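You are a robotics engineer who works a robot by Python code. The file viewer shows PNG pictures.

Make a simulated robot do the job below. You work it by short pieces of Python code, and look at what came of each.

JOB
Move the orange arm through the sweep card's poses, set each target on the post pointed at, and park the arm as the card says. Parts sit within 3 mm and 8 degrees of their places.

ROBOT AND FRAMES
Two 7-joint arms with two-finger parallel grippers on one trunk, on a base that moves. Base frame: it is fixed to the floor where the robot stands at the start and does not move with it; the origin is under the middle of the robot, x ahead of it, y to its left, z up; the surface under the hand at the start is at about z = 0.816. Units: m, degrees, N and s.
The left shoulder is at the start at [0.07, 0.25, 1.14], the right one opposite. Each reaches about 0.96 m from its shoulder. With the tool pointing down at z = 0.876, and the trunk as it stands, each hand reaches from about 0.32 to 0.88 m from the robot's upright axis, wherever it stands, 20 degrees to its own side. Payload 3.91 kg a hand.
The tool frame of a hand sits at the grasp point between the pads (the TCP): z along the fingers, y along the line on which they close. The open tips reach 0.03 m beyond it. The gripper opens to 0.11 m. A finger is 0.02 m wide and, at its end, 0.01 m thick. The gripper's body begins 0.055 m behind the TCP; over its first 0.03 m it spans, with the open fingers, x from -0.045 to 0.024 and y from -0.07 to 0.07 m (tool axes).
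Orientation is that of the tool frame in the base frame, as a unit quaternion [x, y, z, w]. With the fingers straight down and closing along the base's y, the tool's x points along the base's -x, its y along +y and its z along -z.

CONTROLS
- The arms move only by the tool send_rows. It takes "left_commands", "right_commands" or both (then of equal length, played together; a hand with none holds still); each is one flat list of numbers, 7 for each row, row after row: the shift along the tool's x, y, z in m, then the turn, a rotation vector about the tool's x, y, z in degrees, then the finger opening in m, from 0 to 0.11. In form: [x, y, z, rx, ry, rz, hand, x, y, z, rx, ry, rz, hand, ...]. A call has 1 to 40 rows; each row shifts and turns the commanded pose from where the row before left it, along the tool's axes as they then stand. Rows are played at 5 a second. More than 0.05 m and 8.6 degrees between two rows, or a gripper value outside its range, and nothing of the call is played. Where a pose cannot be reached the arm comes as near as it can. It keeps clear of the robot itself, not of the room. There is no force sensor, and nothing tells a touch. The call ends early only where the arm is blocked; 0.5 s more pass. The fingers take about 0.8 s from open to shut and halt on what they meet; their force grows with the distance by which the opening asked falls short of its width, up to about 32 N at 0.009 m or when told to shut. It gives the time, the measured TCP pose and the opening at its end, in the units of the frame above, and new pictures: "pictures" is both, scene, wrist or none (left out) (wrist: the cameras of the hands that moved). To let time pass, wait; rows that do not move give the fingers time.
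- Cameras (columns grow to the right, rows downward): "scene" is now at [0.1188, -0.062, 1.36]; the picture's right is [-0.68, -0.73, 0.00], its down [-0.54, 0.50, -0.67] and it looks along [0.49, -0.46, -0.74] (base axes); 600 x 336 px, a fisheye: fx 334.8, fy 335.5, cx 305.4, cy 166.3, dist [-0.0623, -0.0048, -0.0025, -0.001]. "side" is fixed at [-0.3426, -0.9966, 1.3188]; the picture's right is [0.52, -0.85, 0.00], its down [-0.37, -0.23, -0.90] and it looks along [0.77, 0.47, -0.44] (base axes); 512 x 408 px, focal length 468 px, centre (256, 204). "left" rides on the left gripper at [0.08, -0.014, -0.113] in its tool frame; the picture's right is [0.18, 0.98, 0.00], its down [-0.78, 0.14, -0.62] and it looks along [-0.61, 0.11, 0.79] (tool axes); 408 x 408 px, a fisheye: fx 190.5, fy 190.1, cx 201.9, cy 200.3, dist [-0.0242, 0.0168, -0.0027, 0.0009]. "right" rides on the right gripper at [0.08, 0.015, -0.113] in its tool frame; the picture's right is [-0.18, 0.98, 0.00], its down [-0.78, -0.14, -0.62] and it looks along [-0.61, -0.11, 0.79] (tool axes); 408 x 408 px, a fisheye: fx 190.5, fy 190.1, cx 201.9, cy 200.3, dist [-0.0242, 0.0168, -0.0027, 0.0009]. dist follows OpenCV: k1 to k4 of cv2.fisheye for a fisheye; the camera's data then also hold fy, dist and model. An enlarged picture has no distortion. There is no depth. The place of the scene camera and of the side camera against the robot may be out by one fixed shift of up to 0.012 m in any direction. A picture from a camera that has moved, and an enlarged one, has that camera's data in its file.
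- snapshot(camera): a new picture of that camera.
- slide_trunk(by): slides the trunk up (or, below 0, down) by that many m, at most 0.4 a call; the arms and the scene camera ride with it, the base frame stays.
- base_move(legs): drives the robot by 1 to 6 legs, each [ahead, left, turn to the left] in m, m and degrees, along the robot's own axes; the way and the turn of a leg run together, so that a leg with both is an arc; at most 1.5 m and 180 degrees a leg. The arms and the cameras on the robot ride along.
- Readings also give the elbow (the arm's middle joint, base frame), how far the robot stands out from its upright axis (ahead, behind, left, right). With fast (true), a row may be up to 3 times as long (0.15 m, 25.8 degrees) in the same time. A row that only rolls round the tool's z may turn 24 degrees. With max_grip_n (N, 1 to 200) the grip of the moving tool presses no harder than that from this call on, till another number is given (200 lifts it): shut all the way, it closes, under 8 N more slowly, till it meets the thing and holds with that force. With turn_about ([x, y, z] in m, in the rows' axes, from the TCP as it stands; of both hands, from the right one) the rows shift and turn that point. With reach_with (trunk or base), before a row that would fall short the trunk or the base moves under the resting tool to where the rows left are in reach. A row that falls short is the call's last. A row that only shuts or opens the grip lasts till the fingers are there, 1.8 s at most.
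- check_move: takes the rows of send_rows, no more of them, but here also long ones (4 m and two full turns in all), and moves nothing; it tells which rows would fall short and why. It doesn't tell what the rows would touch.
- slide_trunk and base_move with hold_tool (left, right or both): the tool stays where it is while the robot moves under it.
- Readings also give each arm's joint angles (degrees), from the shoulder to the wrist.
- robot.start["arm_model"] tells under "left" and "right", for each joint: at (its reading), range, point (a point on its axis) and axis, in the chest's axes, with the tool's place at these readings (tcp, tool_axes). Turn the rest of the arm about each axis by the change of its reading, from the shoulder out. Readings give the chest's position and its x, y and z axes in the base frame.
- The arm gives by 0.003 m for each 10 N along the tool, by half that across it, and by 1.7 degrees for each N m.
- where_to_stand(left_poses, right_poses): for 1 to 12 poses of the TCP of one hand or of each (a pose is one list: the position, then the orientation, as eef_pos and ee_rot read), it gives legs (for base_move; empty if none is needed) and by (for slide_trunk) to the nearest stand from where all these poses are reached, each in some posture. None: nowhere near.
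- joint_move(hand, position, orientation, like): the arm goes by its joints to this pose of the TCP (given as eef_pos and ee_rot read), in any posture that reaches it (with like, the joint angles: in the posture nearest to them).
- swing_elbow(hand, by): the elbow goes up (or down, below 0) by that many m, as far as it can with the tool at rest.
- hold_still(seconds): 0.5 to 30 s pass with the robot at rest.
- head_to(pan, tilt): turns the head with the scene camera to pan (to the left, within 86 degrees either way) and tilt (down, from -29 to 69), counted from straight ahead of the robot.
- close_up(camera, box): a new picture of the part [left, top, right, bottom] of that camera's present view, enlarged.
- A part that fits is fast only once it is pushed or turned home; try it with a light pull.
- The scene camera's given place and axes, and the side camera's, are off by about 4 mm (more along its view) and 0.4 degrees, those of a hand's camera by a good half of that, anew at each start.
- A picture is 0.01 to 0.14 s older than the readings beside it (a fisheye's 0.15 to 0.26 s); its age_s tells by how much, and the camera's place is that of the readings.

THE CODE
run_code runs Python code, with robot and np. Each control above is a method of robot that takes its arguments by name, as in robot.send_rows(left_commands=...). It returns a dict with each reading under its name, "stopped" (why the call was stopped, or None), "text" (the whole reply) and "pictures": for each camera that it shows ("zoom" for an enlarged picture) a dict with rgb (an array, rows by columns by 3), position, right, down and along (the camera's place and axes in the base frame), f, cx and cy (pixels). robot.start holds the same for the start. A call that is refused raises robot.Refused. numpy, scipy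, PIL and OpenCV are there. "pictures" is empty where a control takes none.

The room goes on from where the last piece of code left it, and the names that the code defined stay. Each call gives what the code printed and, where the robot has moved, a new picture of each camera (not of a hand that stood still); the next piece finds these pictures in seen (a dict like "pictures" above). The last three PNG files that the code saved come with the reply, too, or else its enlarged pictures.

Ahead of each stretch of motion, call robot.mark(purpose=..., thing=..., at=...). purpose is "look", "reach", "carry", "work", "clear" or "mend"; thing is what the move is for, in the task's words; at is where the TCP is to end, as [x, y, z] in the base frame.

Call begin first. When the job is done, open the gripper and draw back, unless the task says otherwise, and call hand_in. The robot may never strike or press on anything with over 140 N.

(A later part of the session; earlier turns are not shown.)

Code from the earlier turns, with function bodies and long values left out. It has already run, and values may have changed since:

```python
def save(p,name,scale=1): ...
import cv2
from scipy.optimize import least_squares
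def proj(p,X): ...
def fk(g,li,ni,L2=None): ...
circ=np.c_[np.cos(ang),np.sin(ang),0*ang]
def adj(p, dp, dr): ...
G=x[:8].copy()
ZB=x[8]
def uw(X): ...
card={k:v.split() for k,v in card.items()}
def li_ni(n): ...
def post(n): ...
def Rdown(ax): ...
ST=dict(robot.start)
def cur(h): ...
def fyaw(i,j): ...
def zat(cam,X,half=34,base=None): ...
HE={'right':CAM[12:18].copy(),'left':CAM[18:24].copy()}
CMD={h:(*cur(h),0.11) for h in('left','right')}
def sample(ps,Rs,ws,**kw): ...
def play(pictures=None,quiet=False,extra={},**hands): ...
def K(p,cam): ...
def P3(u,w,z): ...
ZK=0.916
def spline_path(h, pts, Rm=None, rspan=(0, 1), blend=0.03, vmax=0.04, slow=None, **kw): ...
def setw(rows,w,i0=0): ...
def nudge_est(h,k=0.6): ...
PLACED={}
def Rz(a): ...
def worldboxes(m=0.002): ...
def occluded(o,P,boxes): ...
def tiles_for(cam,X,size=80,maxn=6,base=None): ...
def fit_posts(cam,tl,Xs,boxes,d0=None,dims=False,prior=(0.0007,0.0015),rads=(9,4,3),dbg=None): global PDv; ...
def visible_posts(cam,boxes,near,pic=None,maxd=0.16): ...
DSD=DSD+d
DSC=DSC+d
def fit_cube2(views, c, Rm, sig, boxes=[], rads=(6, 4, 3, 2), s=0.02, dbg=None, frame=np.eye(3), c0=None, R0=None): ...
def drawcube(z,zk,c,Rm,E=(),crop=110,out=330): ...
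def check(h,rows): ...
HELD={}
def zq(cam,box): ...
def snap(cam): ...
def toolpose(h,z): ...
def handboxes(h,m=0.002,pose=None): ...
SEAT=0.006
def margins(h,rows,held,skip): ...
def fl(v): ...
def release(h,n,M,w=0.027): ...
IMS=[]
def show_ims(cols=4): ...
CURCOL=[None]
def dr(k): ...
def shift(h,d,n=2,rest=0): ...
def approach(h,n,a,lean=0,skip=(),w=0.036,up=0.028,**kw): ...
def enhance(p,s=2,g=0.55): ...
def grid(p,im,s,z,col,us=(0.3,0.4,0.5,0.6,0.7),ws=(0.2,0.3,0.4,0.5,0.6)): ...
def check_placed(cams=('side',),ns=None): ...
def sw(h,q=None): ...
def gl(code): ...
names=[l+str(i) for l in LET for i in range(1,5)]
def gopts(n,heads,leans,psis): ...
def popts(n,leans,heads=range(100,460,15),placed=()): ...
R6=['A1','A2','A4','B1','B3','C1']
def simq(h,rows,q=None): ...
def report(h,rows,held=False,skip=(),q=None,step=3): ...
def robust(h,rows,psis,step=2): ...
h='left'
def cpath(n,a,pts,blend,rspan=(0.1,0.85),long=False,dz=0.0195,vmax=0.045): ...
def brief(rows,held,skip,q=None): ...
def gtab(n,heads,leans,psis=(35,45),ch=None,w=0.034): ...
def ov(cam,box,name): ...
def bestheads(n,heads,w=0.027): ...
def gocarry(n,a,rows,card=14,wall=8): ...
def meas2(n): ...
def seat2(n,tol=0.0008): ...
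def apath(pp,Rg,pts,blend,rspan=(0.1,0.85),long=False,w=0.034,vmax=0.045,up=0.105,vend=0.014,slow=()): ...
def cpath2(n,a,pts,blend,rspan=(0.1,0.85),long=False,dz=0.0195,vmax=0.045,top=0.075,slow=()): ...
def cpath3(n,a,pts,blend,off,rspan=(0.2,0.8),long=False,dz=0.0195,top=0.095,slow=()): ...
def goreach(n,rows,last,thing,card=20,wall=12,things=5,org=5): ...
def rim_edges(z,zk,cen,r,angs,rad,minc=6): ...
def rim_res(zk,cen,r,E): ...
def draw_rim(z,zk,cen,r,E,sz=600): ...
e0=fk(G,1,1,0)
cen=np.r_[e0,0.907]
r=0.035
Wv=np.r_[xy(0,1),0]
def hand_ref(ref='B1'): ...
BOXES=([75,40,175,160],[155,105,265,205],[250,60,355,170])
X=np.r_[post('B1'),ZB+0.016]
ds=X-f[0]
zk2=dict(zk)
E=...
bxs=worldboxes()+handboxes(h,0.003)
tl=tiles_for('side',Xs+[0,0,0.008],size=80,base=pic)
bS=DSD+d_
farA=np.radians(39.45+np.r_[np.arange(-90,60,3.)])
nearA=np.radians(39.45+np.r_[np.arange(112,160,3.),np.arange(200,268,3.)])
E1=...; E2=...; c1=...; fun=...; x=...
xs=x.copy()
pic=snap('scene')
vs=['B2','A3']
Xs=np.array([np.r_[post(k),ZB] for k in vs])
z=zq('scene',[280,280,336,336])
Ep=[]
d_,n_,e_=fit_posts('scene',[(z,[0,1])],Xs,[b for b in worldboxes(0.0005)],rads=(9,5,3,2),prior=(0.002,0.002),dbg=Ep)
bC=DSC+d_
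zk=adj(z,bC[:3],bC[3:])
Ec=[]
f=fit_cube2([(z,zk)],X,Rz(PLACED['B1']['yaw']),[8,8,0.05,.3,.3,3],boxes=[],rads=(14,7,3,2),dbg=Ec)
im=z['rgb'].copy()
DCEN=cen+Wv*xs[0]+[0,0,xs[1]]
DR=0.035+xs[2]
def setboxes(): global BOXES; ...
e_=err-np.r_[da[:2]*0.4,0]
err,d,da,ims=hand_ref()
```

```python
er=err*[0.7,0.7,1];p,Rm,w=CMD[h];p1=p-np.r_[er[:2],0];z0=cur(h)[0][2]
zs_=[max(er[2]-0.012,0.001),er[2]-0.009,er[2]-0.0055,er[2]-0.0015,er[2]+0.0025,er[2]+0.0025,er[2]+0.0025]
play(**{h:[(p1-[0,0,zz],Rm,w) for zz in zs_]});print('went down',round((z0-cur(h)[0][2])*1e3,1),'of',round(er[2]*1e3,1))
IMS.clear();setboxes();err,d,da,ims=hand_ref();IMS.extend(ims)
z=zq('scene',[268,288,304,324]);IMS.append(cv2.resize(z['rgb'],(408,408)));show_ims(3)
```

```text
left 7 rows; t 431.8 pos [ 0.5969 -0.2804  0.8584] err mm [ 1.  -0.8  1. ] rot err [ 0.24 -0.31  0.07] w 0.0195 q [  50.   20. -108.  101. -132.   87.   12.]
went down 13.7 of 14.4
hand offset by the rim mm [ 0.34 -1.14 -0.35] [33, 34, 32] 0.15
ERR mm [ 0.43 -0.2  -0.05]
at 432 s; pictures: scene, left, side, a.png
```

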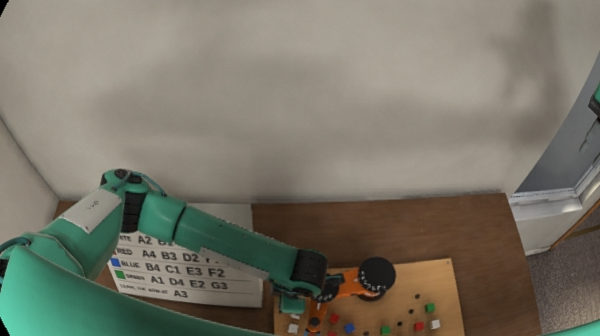

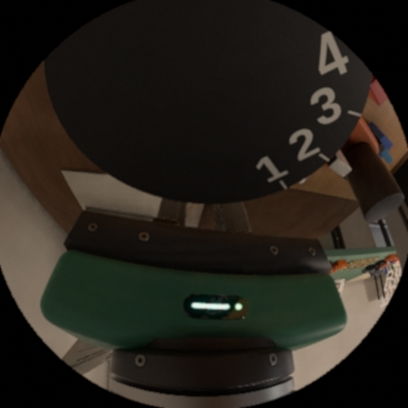

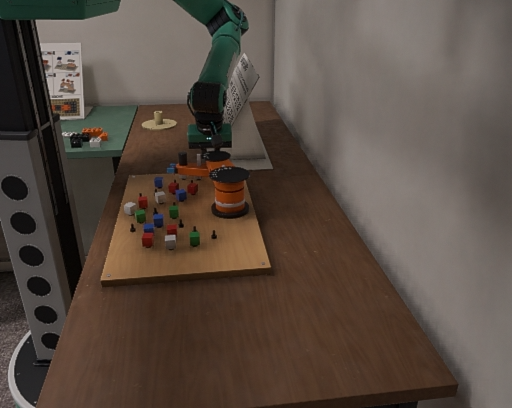

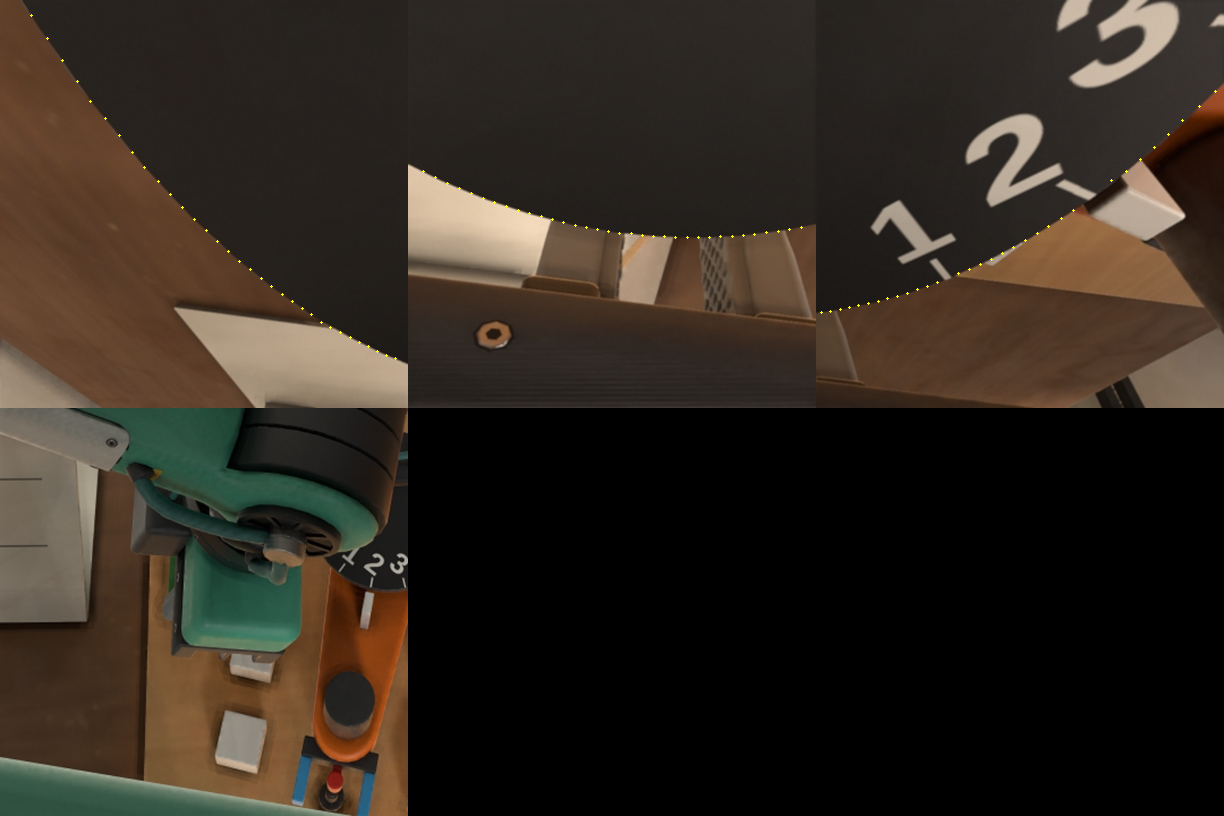

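```python
H=HELD[h];p,Rm=cur(h)
release(h,'A1',dict(R=Rm@H['R'],err=err))
OFFL=80;print(fyaw(1,1),fyaw(0,2),ZK,uw(fk(G,0,2,0.084)))
def kposeL(i,j,off=np.zeros(3)):
    Rm=Rdown(fyaw(i,j)+OFFL);return np.r_[fk(G,i,j,0.084),ZK]-Rm@off,Rm
pk_,Rk=kposeL(1,1);p0,R0,_=CMD[h]
rows=spline_path(h,[p0+[0,0,0.04],p0+[0,0,0.108],pk_+[0,0,0.048],pk_],Rk,rspan=(0.2,0.75),blend=[0.02,0.035,0.018],vmax=0.035,slow=[(p0,0.012,0.012),(pk_,0.025,0.012)],ramp=1.5)
rows=setw(rows,0.034,3)
print(brief(rows,False,('A1',)));m,e=margins(h,rows,False,('A1',));report(h,rows,False,('A1',),step=1);t=check(h,rows)
if m['orange']>=4 and m['things']>=6 and m['card']>=25 and t.startswith('every row'):
    robot.mark(purpose='reach',thing="orange arm's knob",at=fl(pk_));play(left=rows+[rows[-1]]*2)
    ims=[cv2.resize(zq(c_,b)['rgb'],(560,560)) for c_,b in(('left',[130,100,290,260]),('scene',[262,276,322,336]))]
    save(dict(rgb=np.hstack(ims)),'a.png',1)
```

```text
114.37670266746784 119.37670266746784 0.916 [0.2076 0.5687]
13 rows {'card': 41, 'wall': 147, 'orange': 6, 'things': 13} ik 0.0002 self 79 j4max 120 j6max 91 j3min -109 j5min -136 j7 2..13 sw end 109 dq [3 2 1 6 2 3 4]
0 [0.283 0.595] 0.864 hd 217 hand [41, 257, 14, 14] arm (61, 172) self 172 sw 103.2 [  50   20 -108  102 -132   87   13]
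1 [0.283 0.595] 0.875 hd 217 hand [41, 257, 20, 17] arm (63, 169) self 170 sw 103.2 [  51   21 -107  104 -132   89   13]
2 [0.283 0.595] 0.891 hd 217 hand [41, 257, 34, 24] arm (64, 165) self 168 sw 103.3 [  52   21 -106  106 -131   90   14]
3 [0.283 0.595] 0.916 hd 216 hand [42, 257, 42, 44] arm (67, 159) self 158 sw 103.2 [  53   22 -106  110 -129   92   14]
4 [0.281 0.594] 0.947 hd 210 hand [52, 257, 45, 1000] arm (78, 151) self 142 sw 102.3 [  56   24 -105  115 -128   91   10]
5 [0.267 0.579] 0.965 hd 204 hand [79, 271, 36, 1000] arm (81, 147) self 122 sw 103.1 [  57   24 -105  119 -129   89    7]
6 [0.247 0.558] 0.965 hd 198 hand [110, 291, 29, 1000] arm (75, 148) self 103 sw 104.7 [  56   22 -106  120 -131   86    4]
7 [0.229 0.54 ] 0.965 hd 195 hand [136, 309, 27, 1000] arm (69, 150) self 88 sw 106.4 [  55   20 -106  120 -132   85    3]
8 [0.217 0.527] 0.957 hd 194 hand [151, 322, 20, 1000] arm (62, 155) self 79 sw 108.2 [  54   18 -107  119 -134   85    4]
9 [0.215 0.525] 0.943 hd 194 hand [149, 324, 8, 1000] arm (59, 159) self 83 sw 108.5 [  53   17 -108  117 -135   84    3]
10 [0.215 0.525] 0.932 hd 194 hand [145, 324, 6, 1000] arm (58, 162) self 89 sw 108.5 [  52   17 -108  116 -136   83    3]
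11 [0.215 0.525] 0.921 hd 194 hand [141, 324, 6, 1000] arm (58, 165) self 94 sw 108.6 [  52   17 -109  114 -136   82    2]
12 [0.215 0.525] 0.916 hd 194 hand [139, 324, 6, 1000] arm (58, 166) self 97 sw 108.6 [  51   17 -109  114 -137   81    2]
every row is in reach
left 15 rows; t 435.5 pos [ 0.4989 -0.2686  0.9162] err mm [-0.7  0.4  0.2] rot err [ 0.19 -0.55  0.1 ] w 0.0348 q [  51.   17. -109.  114. -137.   82.    3.]
at 436 s; pictures: scene, left, side, a.png
```

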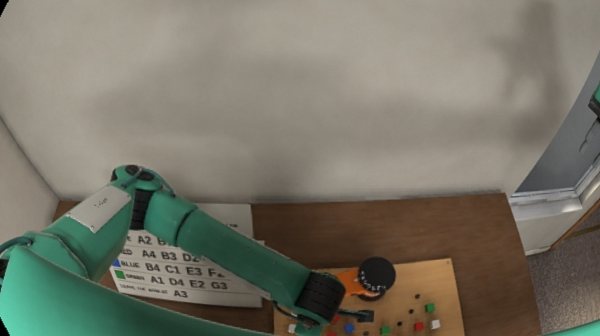

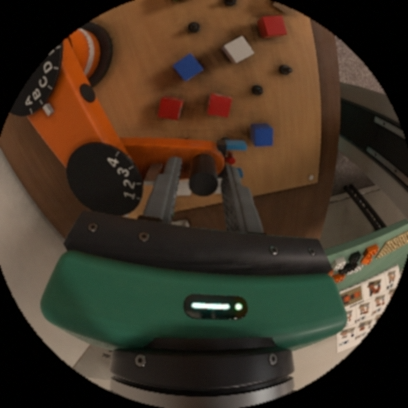

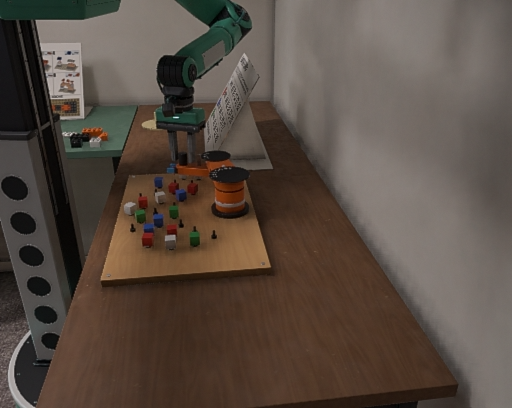

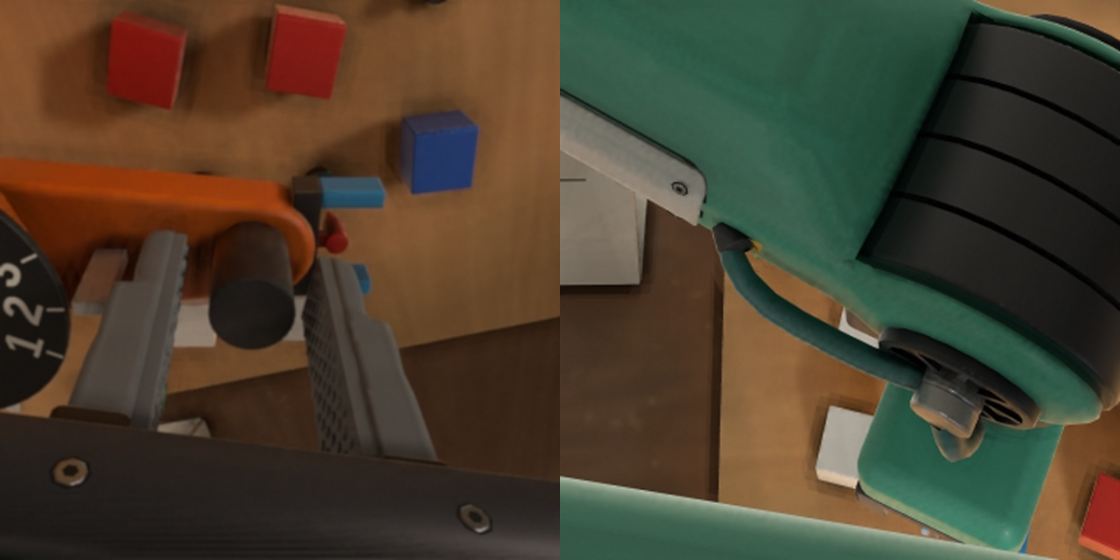

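```python
def fit_disc(z,zk,c_,r_,rads=(14,6,3,2),angs=np.arange(0,360,4.),boxes=[],minc=2.0):
    x=np.zeros(2)
    for rad in rads:
        A=np.radians(angs);P=c_+np.r_[x,0]+r_*np.c_[np.cos(A),np.sin(A),0*A]
        if boxes: A=A[~occluded(zk['position'],P+[0,0,0.0005],boxes)]
        E=rim_edges(z,zk,c_+np.r_[x,0],r_,A,rad,minc=minc)
        x=least_squares(lambda x:rim_res(zk,c_+np.r_[x,0],r_,E),x,x_scale=1e-3,loss='cauchy',f_scale=0.6 if rad<8 else 2).x
    return c_+np.r_[x,0],E,np.median(np.abs(rim_res(zk,c_+np.r_[x,0],r_,E)))
def arm_state(n):
    i,j=li_ni(n);pic=snap(h);p,Rm=toolpose(h,pic);hb=handboxes(h,0.002,(p,Rm));bx=hb+worldboxes()
    vis,pic=visible_posts(h,bx,np.r_[post('C2'),ZB],pic,maxd=0.2);Xs=np.array([np.r_[post(k),ZB] for k in vis])
    tl=tiles_for(h,Xs+[0,0,0.008],base=pic,maxn=4);d,np_,e_=fit_posts(h,tl,Xs,bx,prior=(0.001,0.0012));hh=HE[h]+d
    e=np.r_[fk(G,i,j,0),DCEN[2]];z=zat(h,e,half=55,base=pic);zk=adj(z,hh[:3],hh[3:]);ce,E,re=fit_disc(z,zk,e,DR,boxes=hb);im1=draw_rim(z,zk,ce,DR,E,408)
    X=np.r_[fk(G,i,j),0.870];z=zat(h,X,half=34,base=pic);zk=adj(z,hh[:3],hh[3:]);uv=proj(zk,X)[0]
    rgb=z['rgb'].astype(float);red=(rgb[...,0]>3.2*rgb[...,1])&(rgb[...,0]>50);yy,xx=np.mgrid[:rgb.shape[0],:rgb.shape[1]];red&=np.hypot(xx-uv[0],yy-uv[1])<60
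    im2=z['rgb'].copy()
    for zz,rr_,col in((0.870,0.0032,(255,255,0)),(0.847,0.0005,(0,255,255))):
        for a_,b_ in proj(zk,np.r_[X[:2],zz]+circ*rr_): cv2.circle(im2,(int(round(a_)),int(round(b_))),0,col,-1)
    t=np.degrees(np.arctan2(*(ce[:2]-G[:2])[::-1]))
    print(n,'posts',np_,(d*1e3).round(1),'| dial off mm',((ce-e)*1e3).round(2)[:2],'res',round(re,2),len(E),'shoulder err deg',round(t-(G[4]+G[5]*(i-3)),2))
    return ce,[im1,cv2.resize(im2,(816,816))[204:612,204:612]],zk,z
IMS.clear();ce,ims,zk,z=arm_state('B2');IMS.extend(ims)
robot.mark(purpose='work',thing='orange arm, park at A3',at=fl(kposeL(0,2)[0]))
p,Rm,_=CMD[h];play(left=[(p,Rm,0.0)]*2,extra=dict(max_grip_n=200));assert 0.018<ST['left_width']<0.0235
s=np.linspace(0,1,60);ks=[kposeL(1-t,1+t) for t in s];d0=CMD[h][0]-ks[0][0]
rows=sample([k[0]+d0*(1-t) for k,t in zip(ks,s)],[k[1] for k in ks],np.zeros(60),vmax=0.012,wmax=7.5,ramp=2.0)
assert check(h,rows).startswith('every row')
play(left=rows+[rows[-1]]*4);POSE=(0,2)
ce,ims,zk,z=arm_state('A3');IMS.extend(ims);show_ims(2)
```

```text
B2 posts 3 [-0.6 -0.3 -0.2  0.2 -0.5  0.2] | dial off mm [-1.89  0.96] res 0.47 44 shoulder err deg 0.91
left 2 rows; t 436.3 pos [ 0.4988 -0.2683  0.9167] err mm [-0.8  0.7  0.7] rot err [-0.1  -0.13  0.21] w 0.0212 q [  51.   17. -109.  114. -138.   82.    2.]
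every row is in reach
left 10 rows; t 438.4 pos [ 0.5215 -0.3078  0.9164] err mm [-0.2 -0.5  0.4] rot err [ 0.13 -0.09 -0.26] w 0.0212 q [  52.   18. -106.  110. -134.   80.    1.]
A3 posts 3 [-0.7  0.3 -0.8  0.5 -0.4  0.9] | dial off mm [-1.03 -0.73] res 0.49 43 shoulder err deg -0.06
at 438 s; pictures: scene, left, side, a.png
```

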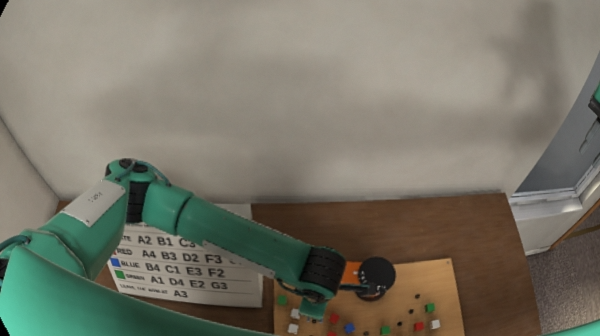

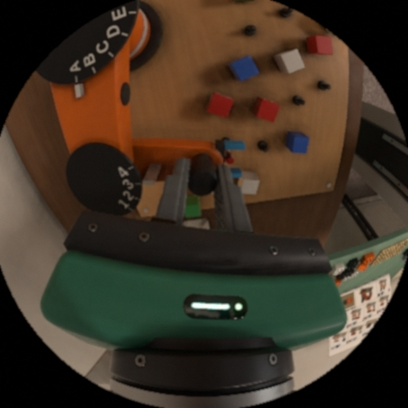

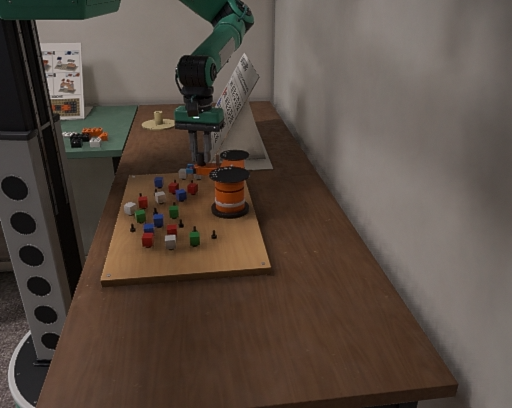

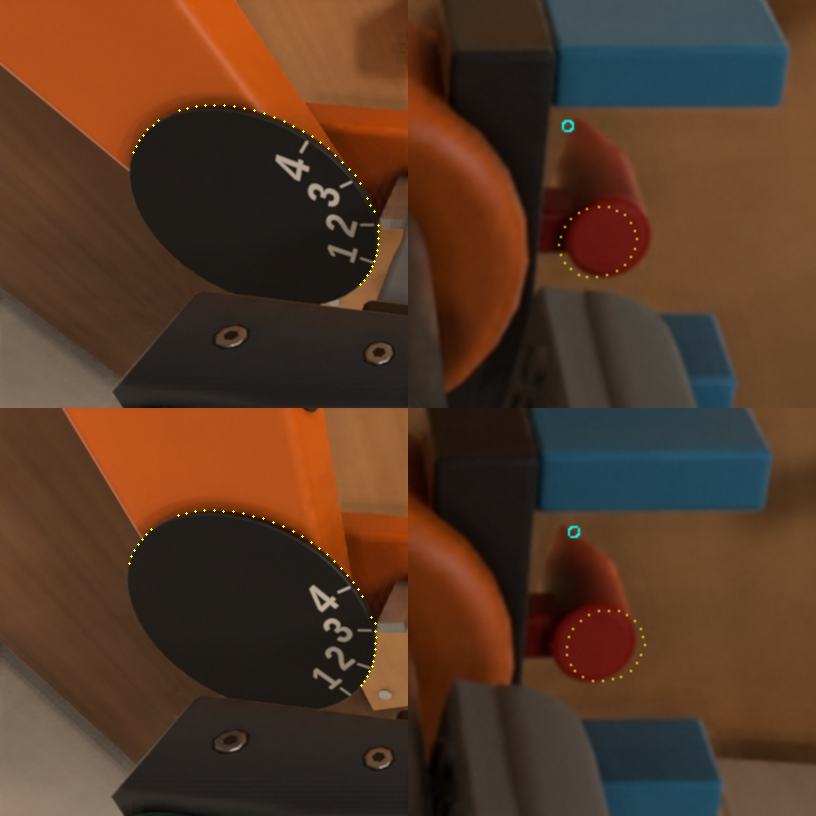

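```python
p,Rm,_=CMD[h];pe=P3(0.13,0.66,1.13)
robot.mark(purpose='clear',thing='orange arm, parked at A3',at=fl(pe))
play(left=[(p,Rm,0.034)]*2,quiet=True);nudge_est(h,0.4);p,Rm,_=CMD[h]
rows=spline_path(h,[p+[0,0,0.075],pe],Rm,blend=0.03,vmax=0.04,slow=[(p,0.02,0.013)],ramp=2.0)
print(brief(rows,False,()));m,e=margins(h,rows,False,());t=check(h,rows)
assert m['orange']>=4 and m['card']>30 and m['wall']>40 and t.startswith('every row')
play(left=rows+[rows[-1]]*2)
```

```text
11 rows {'card': 60, 'wall': 104, 'orange': 6, 'things': 1000} ik 0.0001 self 120 j4max 117 j6max 95 j3min -105 j5min -133 j7 -3..3 sw end 104 dq [3 2 3 2 4 2 2]
every row is in reach
left 13 rows; t 441.9 pos [ 0.5204 -0.429   1.1297] err mm [ 0.6 -2.  -0.3] rot err [ 0.21 -0.05 -0.18] w 0.0343 q [  71.   11.  -87.  109. -108.   95.   -4.]
at 442 s; pictures: scene, left, side
```

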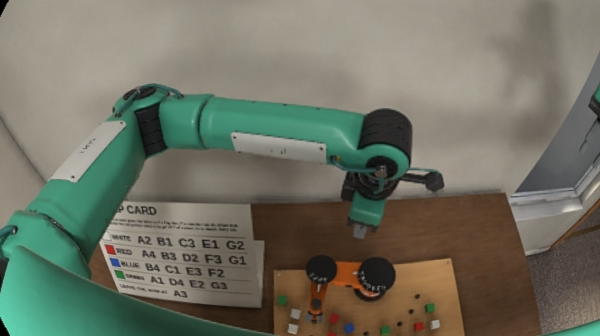

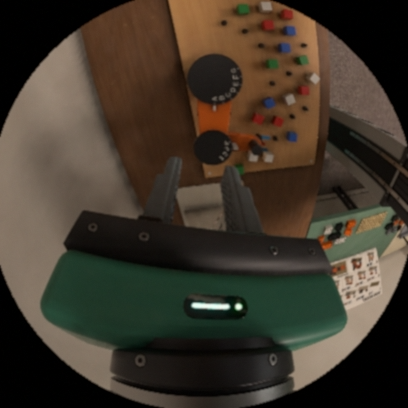

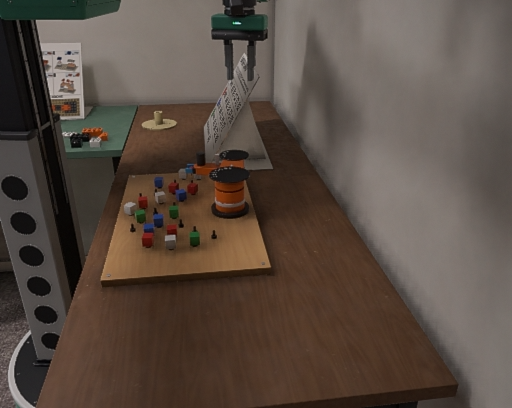

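```python
V={}
for cam in('side','left','scene'):
    pic=snap(cam);pk=K(pic,cam);Hh,Wd=pic['rgb'].shape[:2]
    vs=[n for n in names if n not in PLACED and n!='A3'];vs=[n for n in vs if (lambda uv:6<uv[0]<Wd-6 and 6<uv[1]<Hh-5)(proj(pk,np.r_[post(n),ZB])[0])]
    Xs=np.array([np.r_[post(k),ZB] for k in vs]);tl=tiles_for(cam,Xs+[0,0,0.008],size=80,base=pic);bx=worldboxes()+handboxes(h,0.003)
    d,n_,e_=fit_posts(cam,tl,Xs,bx,rads=(9,5,3,2),prior=(0.003,0.003));V[cam]=(pic,(HE[cam] if cam in HE else DSC if cam=='scene' else DSD)+d);print(cam,vs,'posts',n_,round(e_,2),(d*1e3).round(1))
tiles=[]
for col,ns in card.items():
    for n in ns:
        assert PLACED[n]['col']==col
        X=np.r_[post(n),ZB+0.016];CURCOL[0]=col;v=[];used=[]
        bx=[b for b in worldboxes(0.001) if np.linalg.norm(b[0][:2]-X[:2])>0.005]+handboxes(h,0.002)
        for cam,(pic,b) in V.items():
            pk=K(pic,cam);uv=proj(pk,X)[0];Hh,Wd=pic['rgb'].shape[:2]
            if 7<uv[0]<Wd-7 and 7<uv[1]<Hh-7 and (cam!='left' or np.hypot(*(uv-[202,200]))<200) and (~occluded(pk['position'],X+CUBE8*0.009,bx) if 'CUBE8' in globals() else ~occluded(pk['position'],X+np.array([[a,b_,c_] for a in(-1,1) for b_ in(-1,1) for c_ in(-1,1)])*0.009,bx)).mean()>0.2:
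                z=zat(cam,X,base=pic,half=34 if cam!='scene' else 28);v.append((z,adj(z,b[:3],b[3:])));used.append(cam)
        E=[];f=fit_cube2(v,X,Rz(PLACED[n]['yaw']),[2,2,3,3,3,6] if len(v)>1 else [0.4,0.4,3,3,3,6],boxes=bx,rads=(6,4,2),dbg=E)
        print(n,col,used,'off mm',((f[0]-X)*1e3).round(1),'tilt',np.degrees(f[1][:2,2]).round(1),np.round(f[2:],2))
        if n in R6:
            for k in v: im=drawcube(*k,f[0],f[1],E,crop=110,out=220);cv2.putText(im,n,(3,18),0,0.6,(255,255,255),2);tiles.append(im)
while len(tiles)%5: tiles.append(np.zeros_like(tiles[0]))
save(dict(rgb=np.vstack([np.hstack(tiles[i:i+5]) for i in range(0,len(tiles),5)])),'a.png',1)
z=zq('scene',[270,240,410,336]);save(z,'b.png',2)
z=zq('side',[115,140,255,260]);save(z,'c.png',2)
```

```text
side ['B2', 'C2', 'C4', 'D1', 'D3', 'E4', 'F1', 'F4', 'G4'] posts 9 0.12 [-0.  -0.  -0.2 -0.   0.1  0.2]
left ['B2', 'C2', 'C4', 'D1', 'D3', 'E4', 'F1', 'F4', 'G4'] posts 9 0.19 [ 0.2 -0.1 -0.3  0.9 -1.2  1.9]
scene ['E4', 'F4', 'G4'] posts 3 0.11 [ 0.9  0.2  0.4 -0.1  0.7 -0. ]
A2 white ['left', 'scene'] off mm [-0.4  0.4  1.1] tilt [-0.6  0.4] [  0.13 142.     1.  ]
B1 white ['side', 'left'] off mm [-0.2  0.2 -0.2] tilt [-1.  0.] [  0.26 122.     0.97]
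C3 white ['side', 'left'] off mm [-0.2  0.7 -0.2] tilt [-0.6 -0.1] [  0.21 187.     0.99]
E1 white ['side', 'left'] off mm [ 0.3 -0.  -0.1] tilt [-1.2 -0.3] [  0.21 151.     0.99]
G2 white ['side', 'scene'] off mm [-0.1 -0.3 -0.3] tilt [-0.2  0.3] [  0.27 243.     1.  ]
A4 red ['side', 'left', 'scene'] off mm [-0.4  0.2 -0.1] tilt [-1.5  0.2] [  0.36 266.     0.96]
B3 red ['side', 'left'] off mm [ 0.5  0.4 -0.4] tilt [-1.9 -0.1] [  0.3  167.     0.95]
D2 red ['side', 'left'] off mm [-0.4  0.3 -0.3] tilt [-0.  -1.1] [  0.29 139.     0.99]
F3 red ['side', 'left', 'scene'] off mm [ 0.2 -0.6 -0.3] tilt [-0.4  0.7] [  0.19 224.     0.99]
G1 red ['side'] off mm [ 0.4 -0.4 -0.1] tilt [-0.8 -0.9] [ 0.22 98.    0.99]
B4 blue ['side', 'left', 'scene'] off mm [ 0.1 -0.5 -0.1] tilt [-0.6  0. ] [  0.28 242.     1.  ]
C1 blue ['side', 'left'] off mm [-0.1  0.7 -0.3] tilt [-1.4 -0.6] [  0.3  155.     0.99]
E3 blue ['side', 'left'] off mm [-0.3 -0.5 -0.2] tilt [ 0.  -1.4] [  0.2  116.     0.98]
F2 blue ['side', 'left'] off mm [-0.6  0.1 -0.2] tilt [-0.3 -0.9] [  0.18 104.     0.99]
A1 green ['left', 'scene'] off mm [-0.1 -0.4  0.6] tilt [-1.3 -0.2] [  0.11 120.     1.  ]
D4 green ['side', 'left'] off mm [ 0.5  0.1 -0.3] tilt [-0.2 -0.6] [  0.31 137.     0.99]
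E2 green ['side', 'left'] off mm [-0.5 -0.2 -0.3] tilt [-0.5  0.1] [  0.18 132.     0.98]
G3 green ['side', 'left', 'scene'] off mm [ 0.6 -0.1 -0.3] tilt [-0.2  0.3] [  0.18 248.     0.98]
at 442 s; pictures: a.png, b.png, c.png
```

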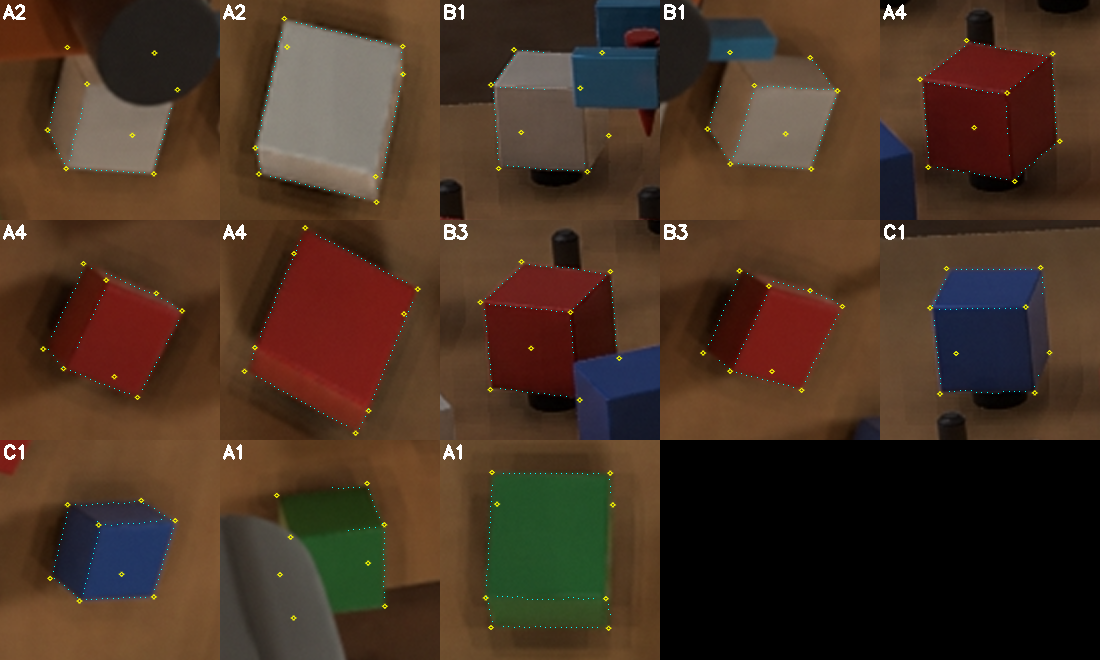

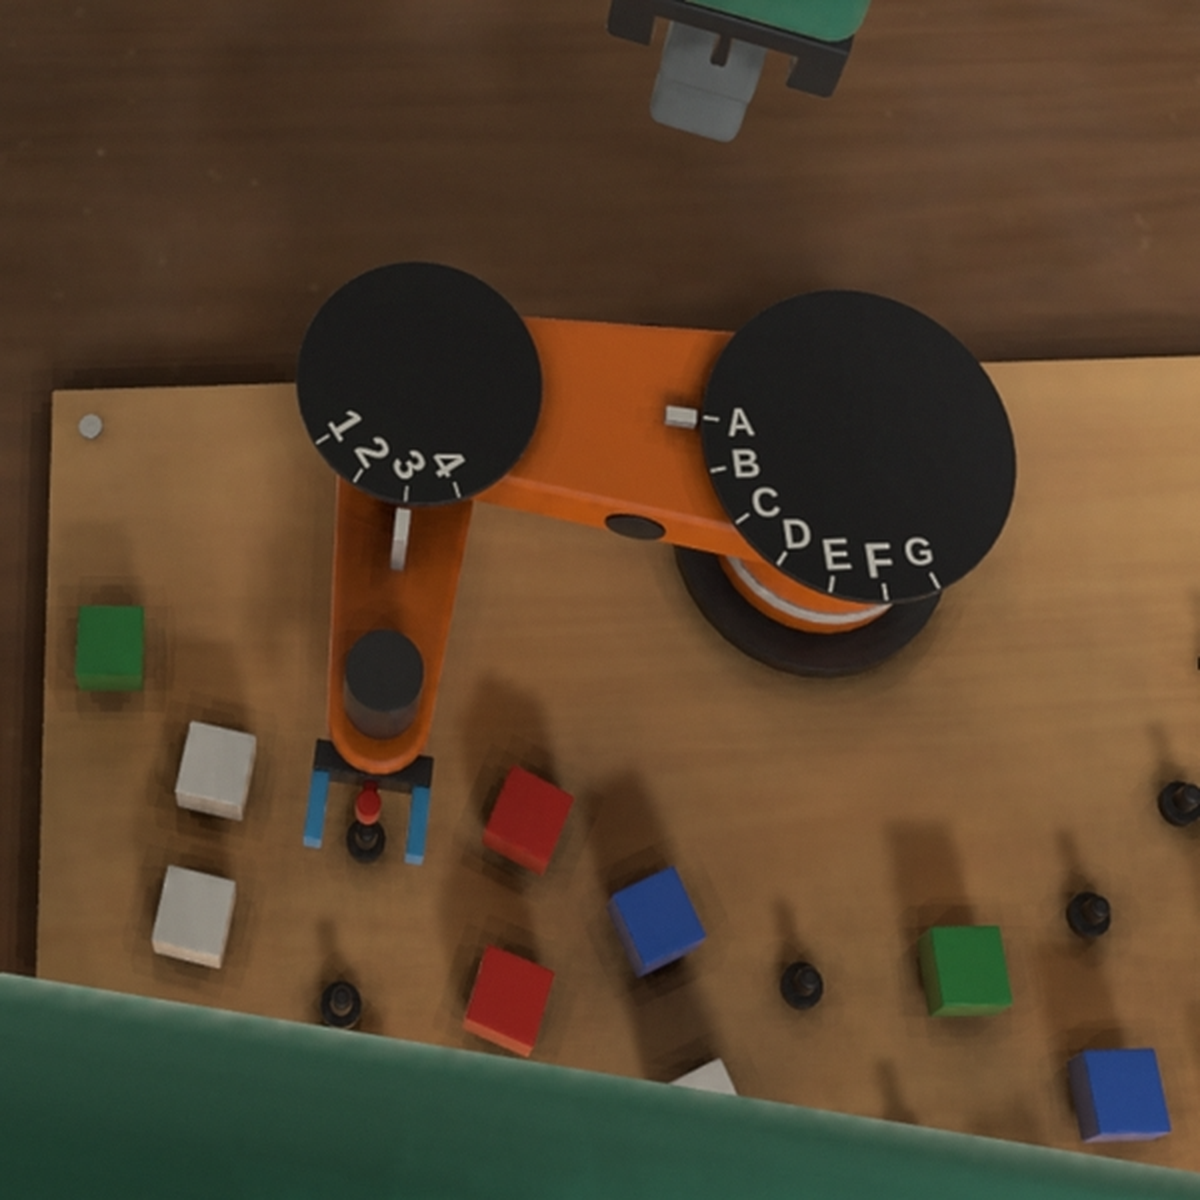

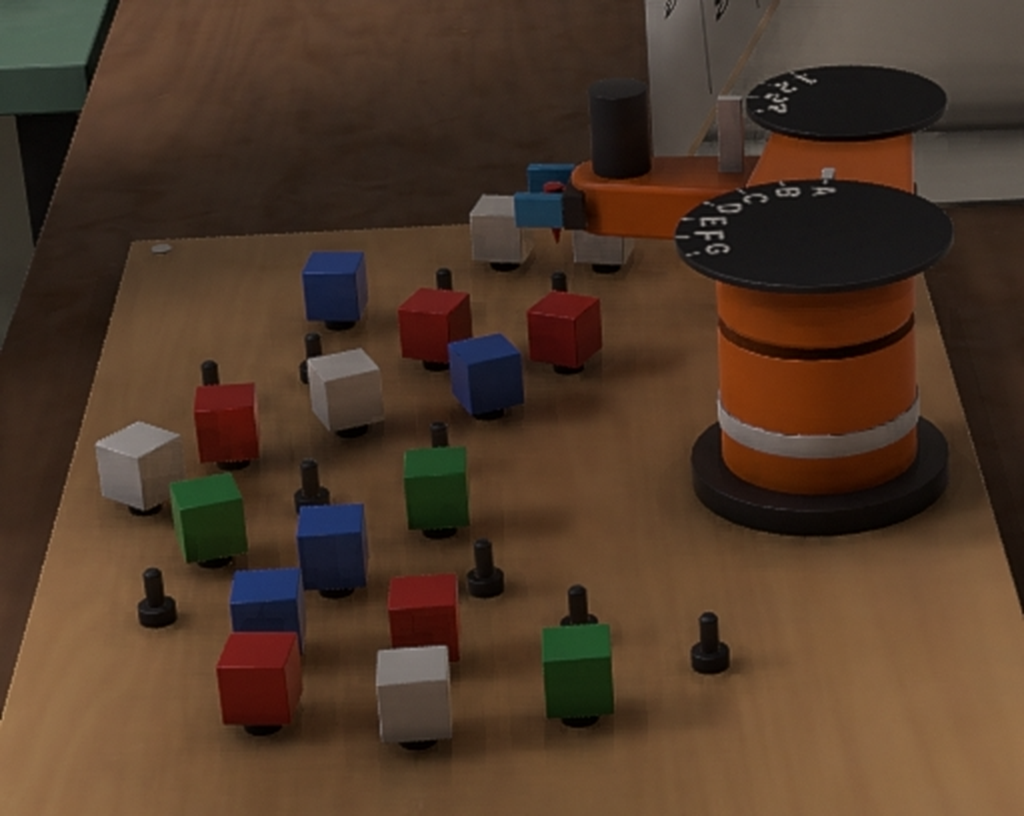

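Request:
hand_in()

```text
Handed in.
```

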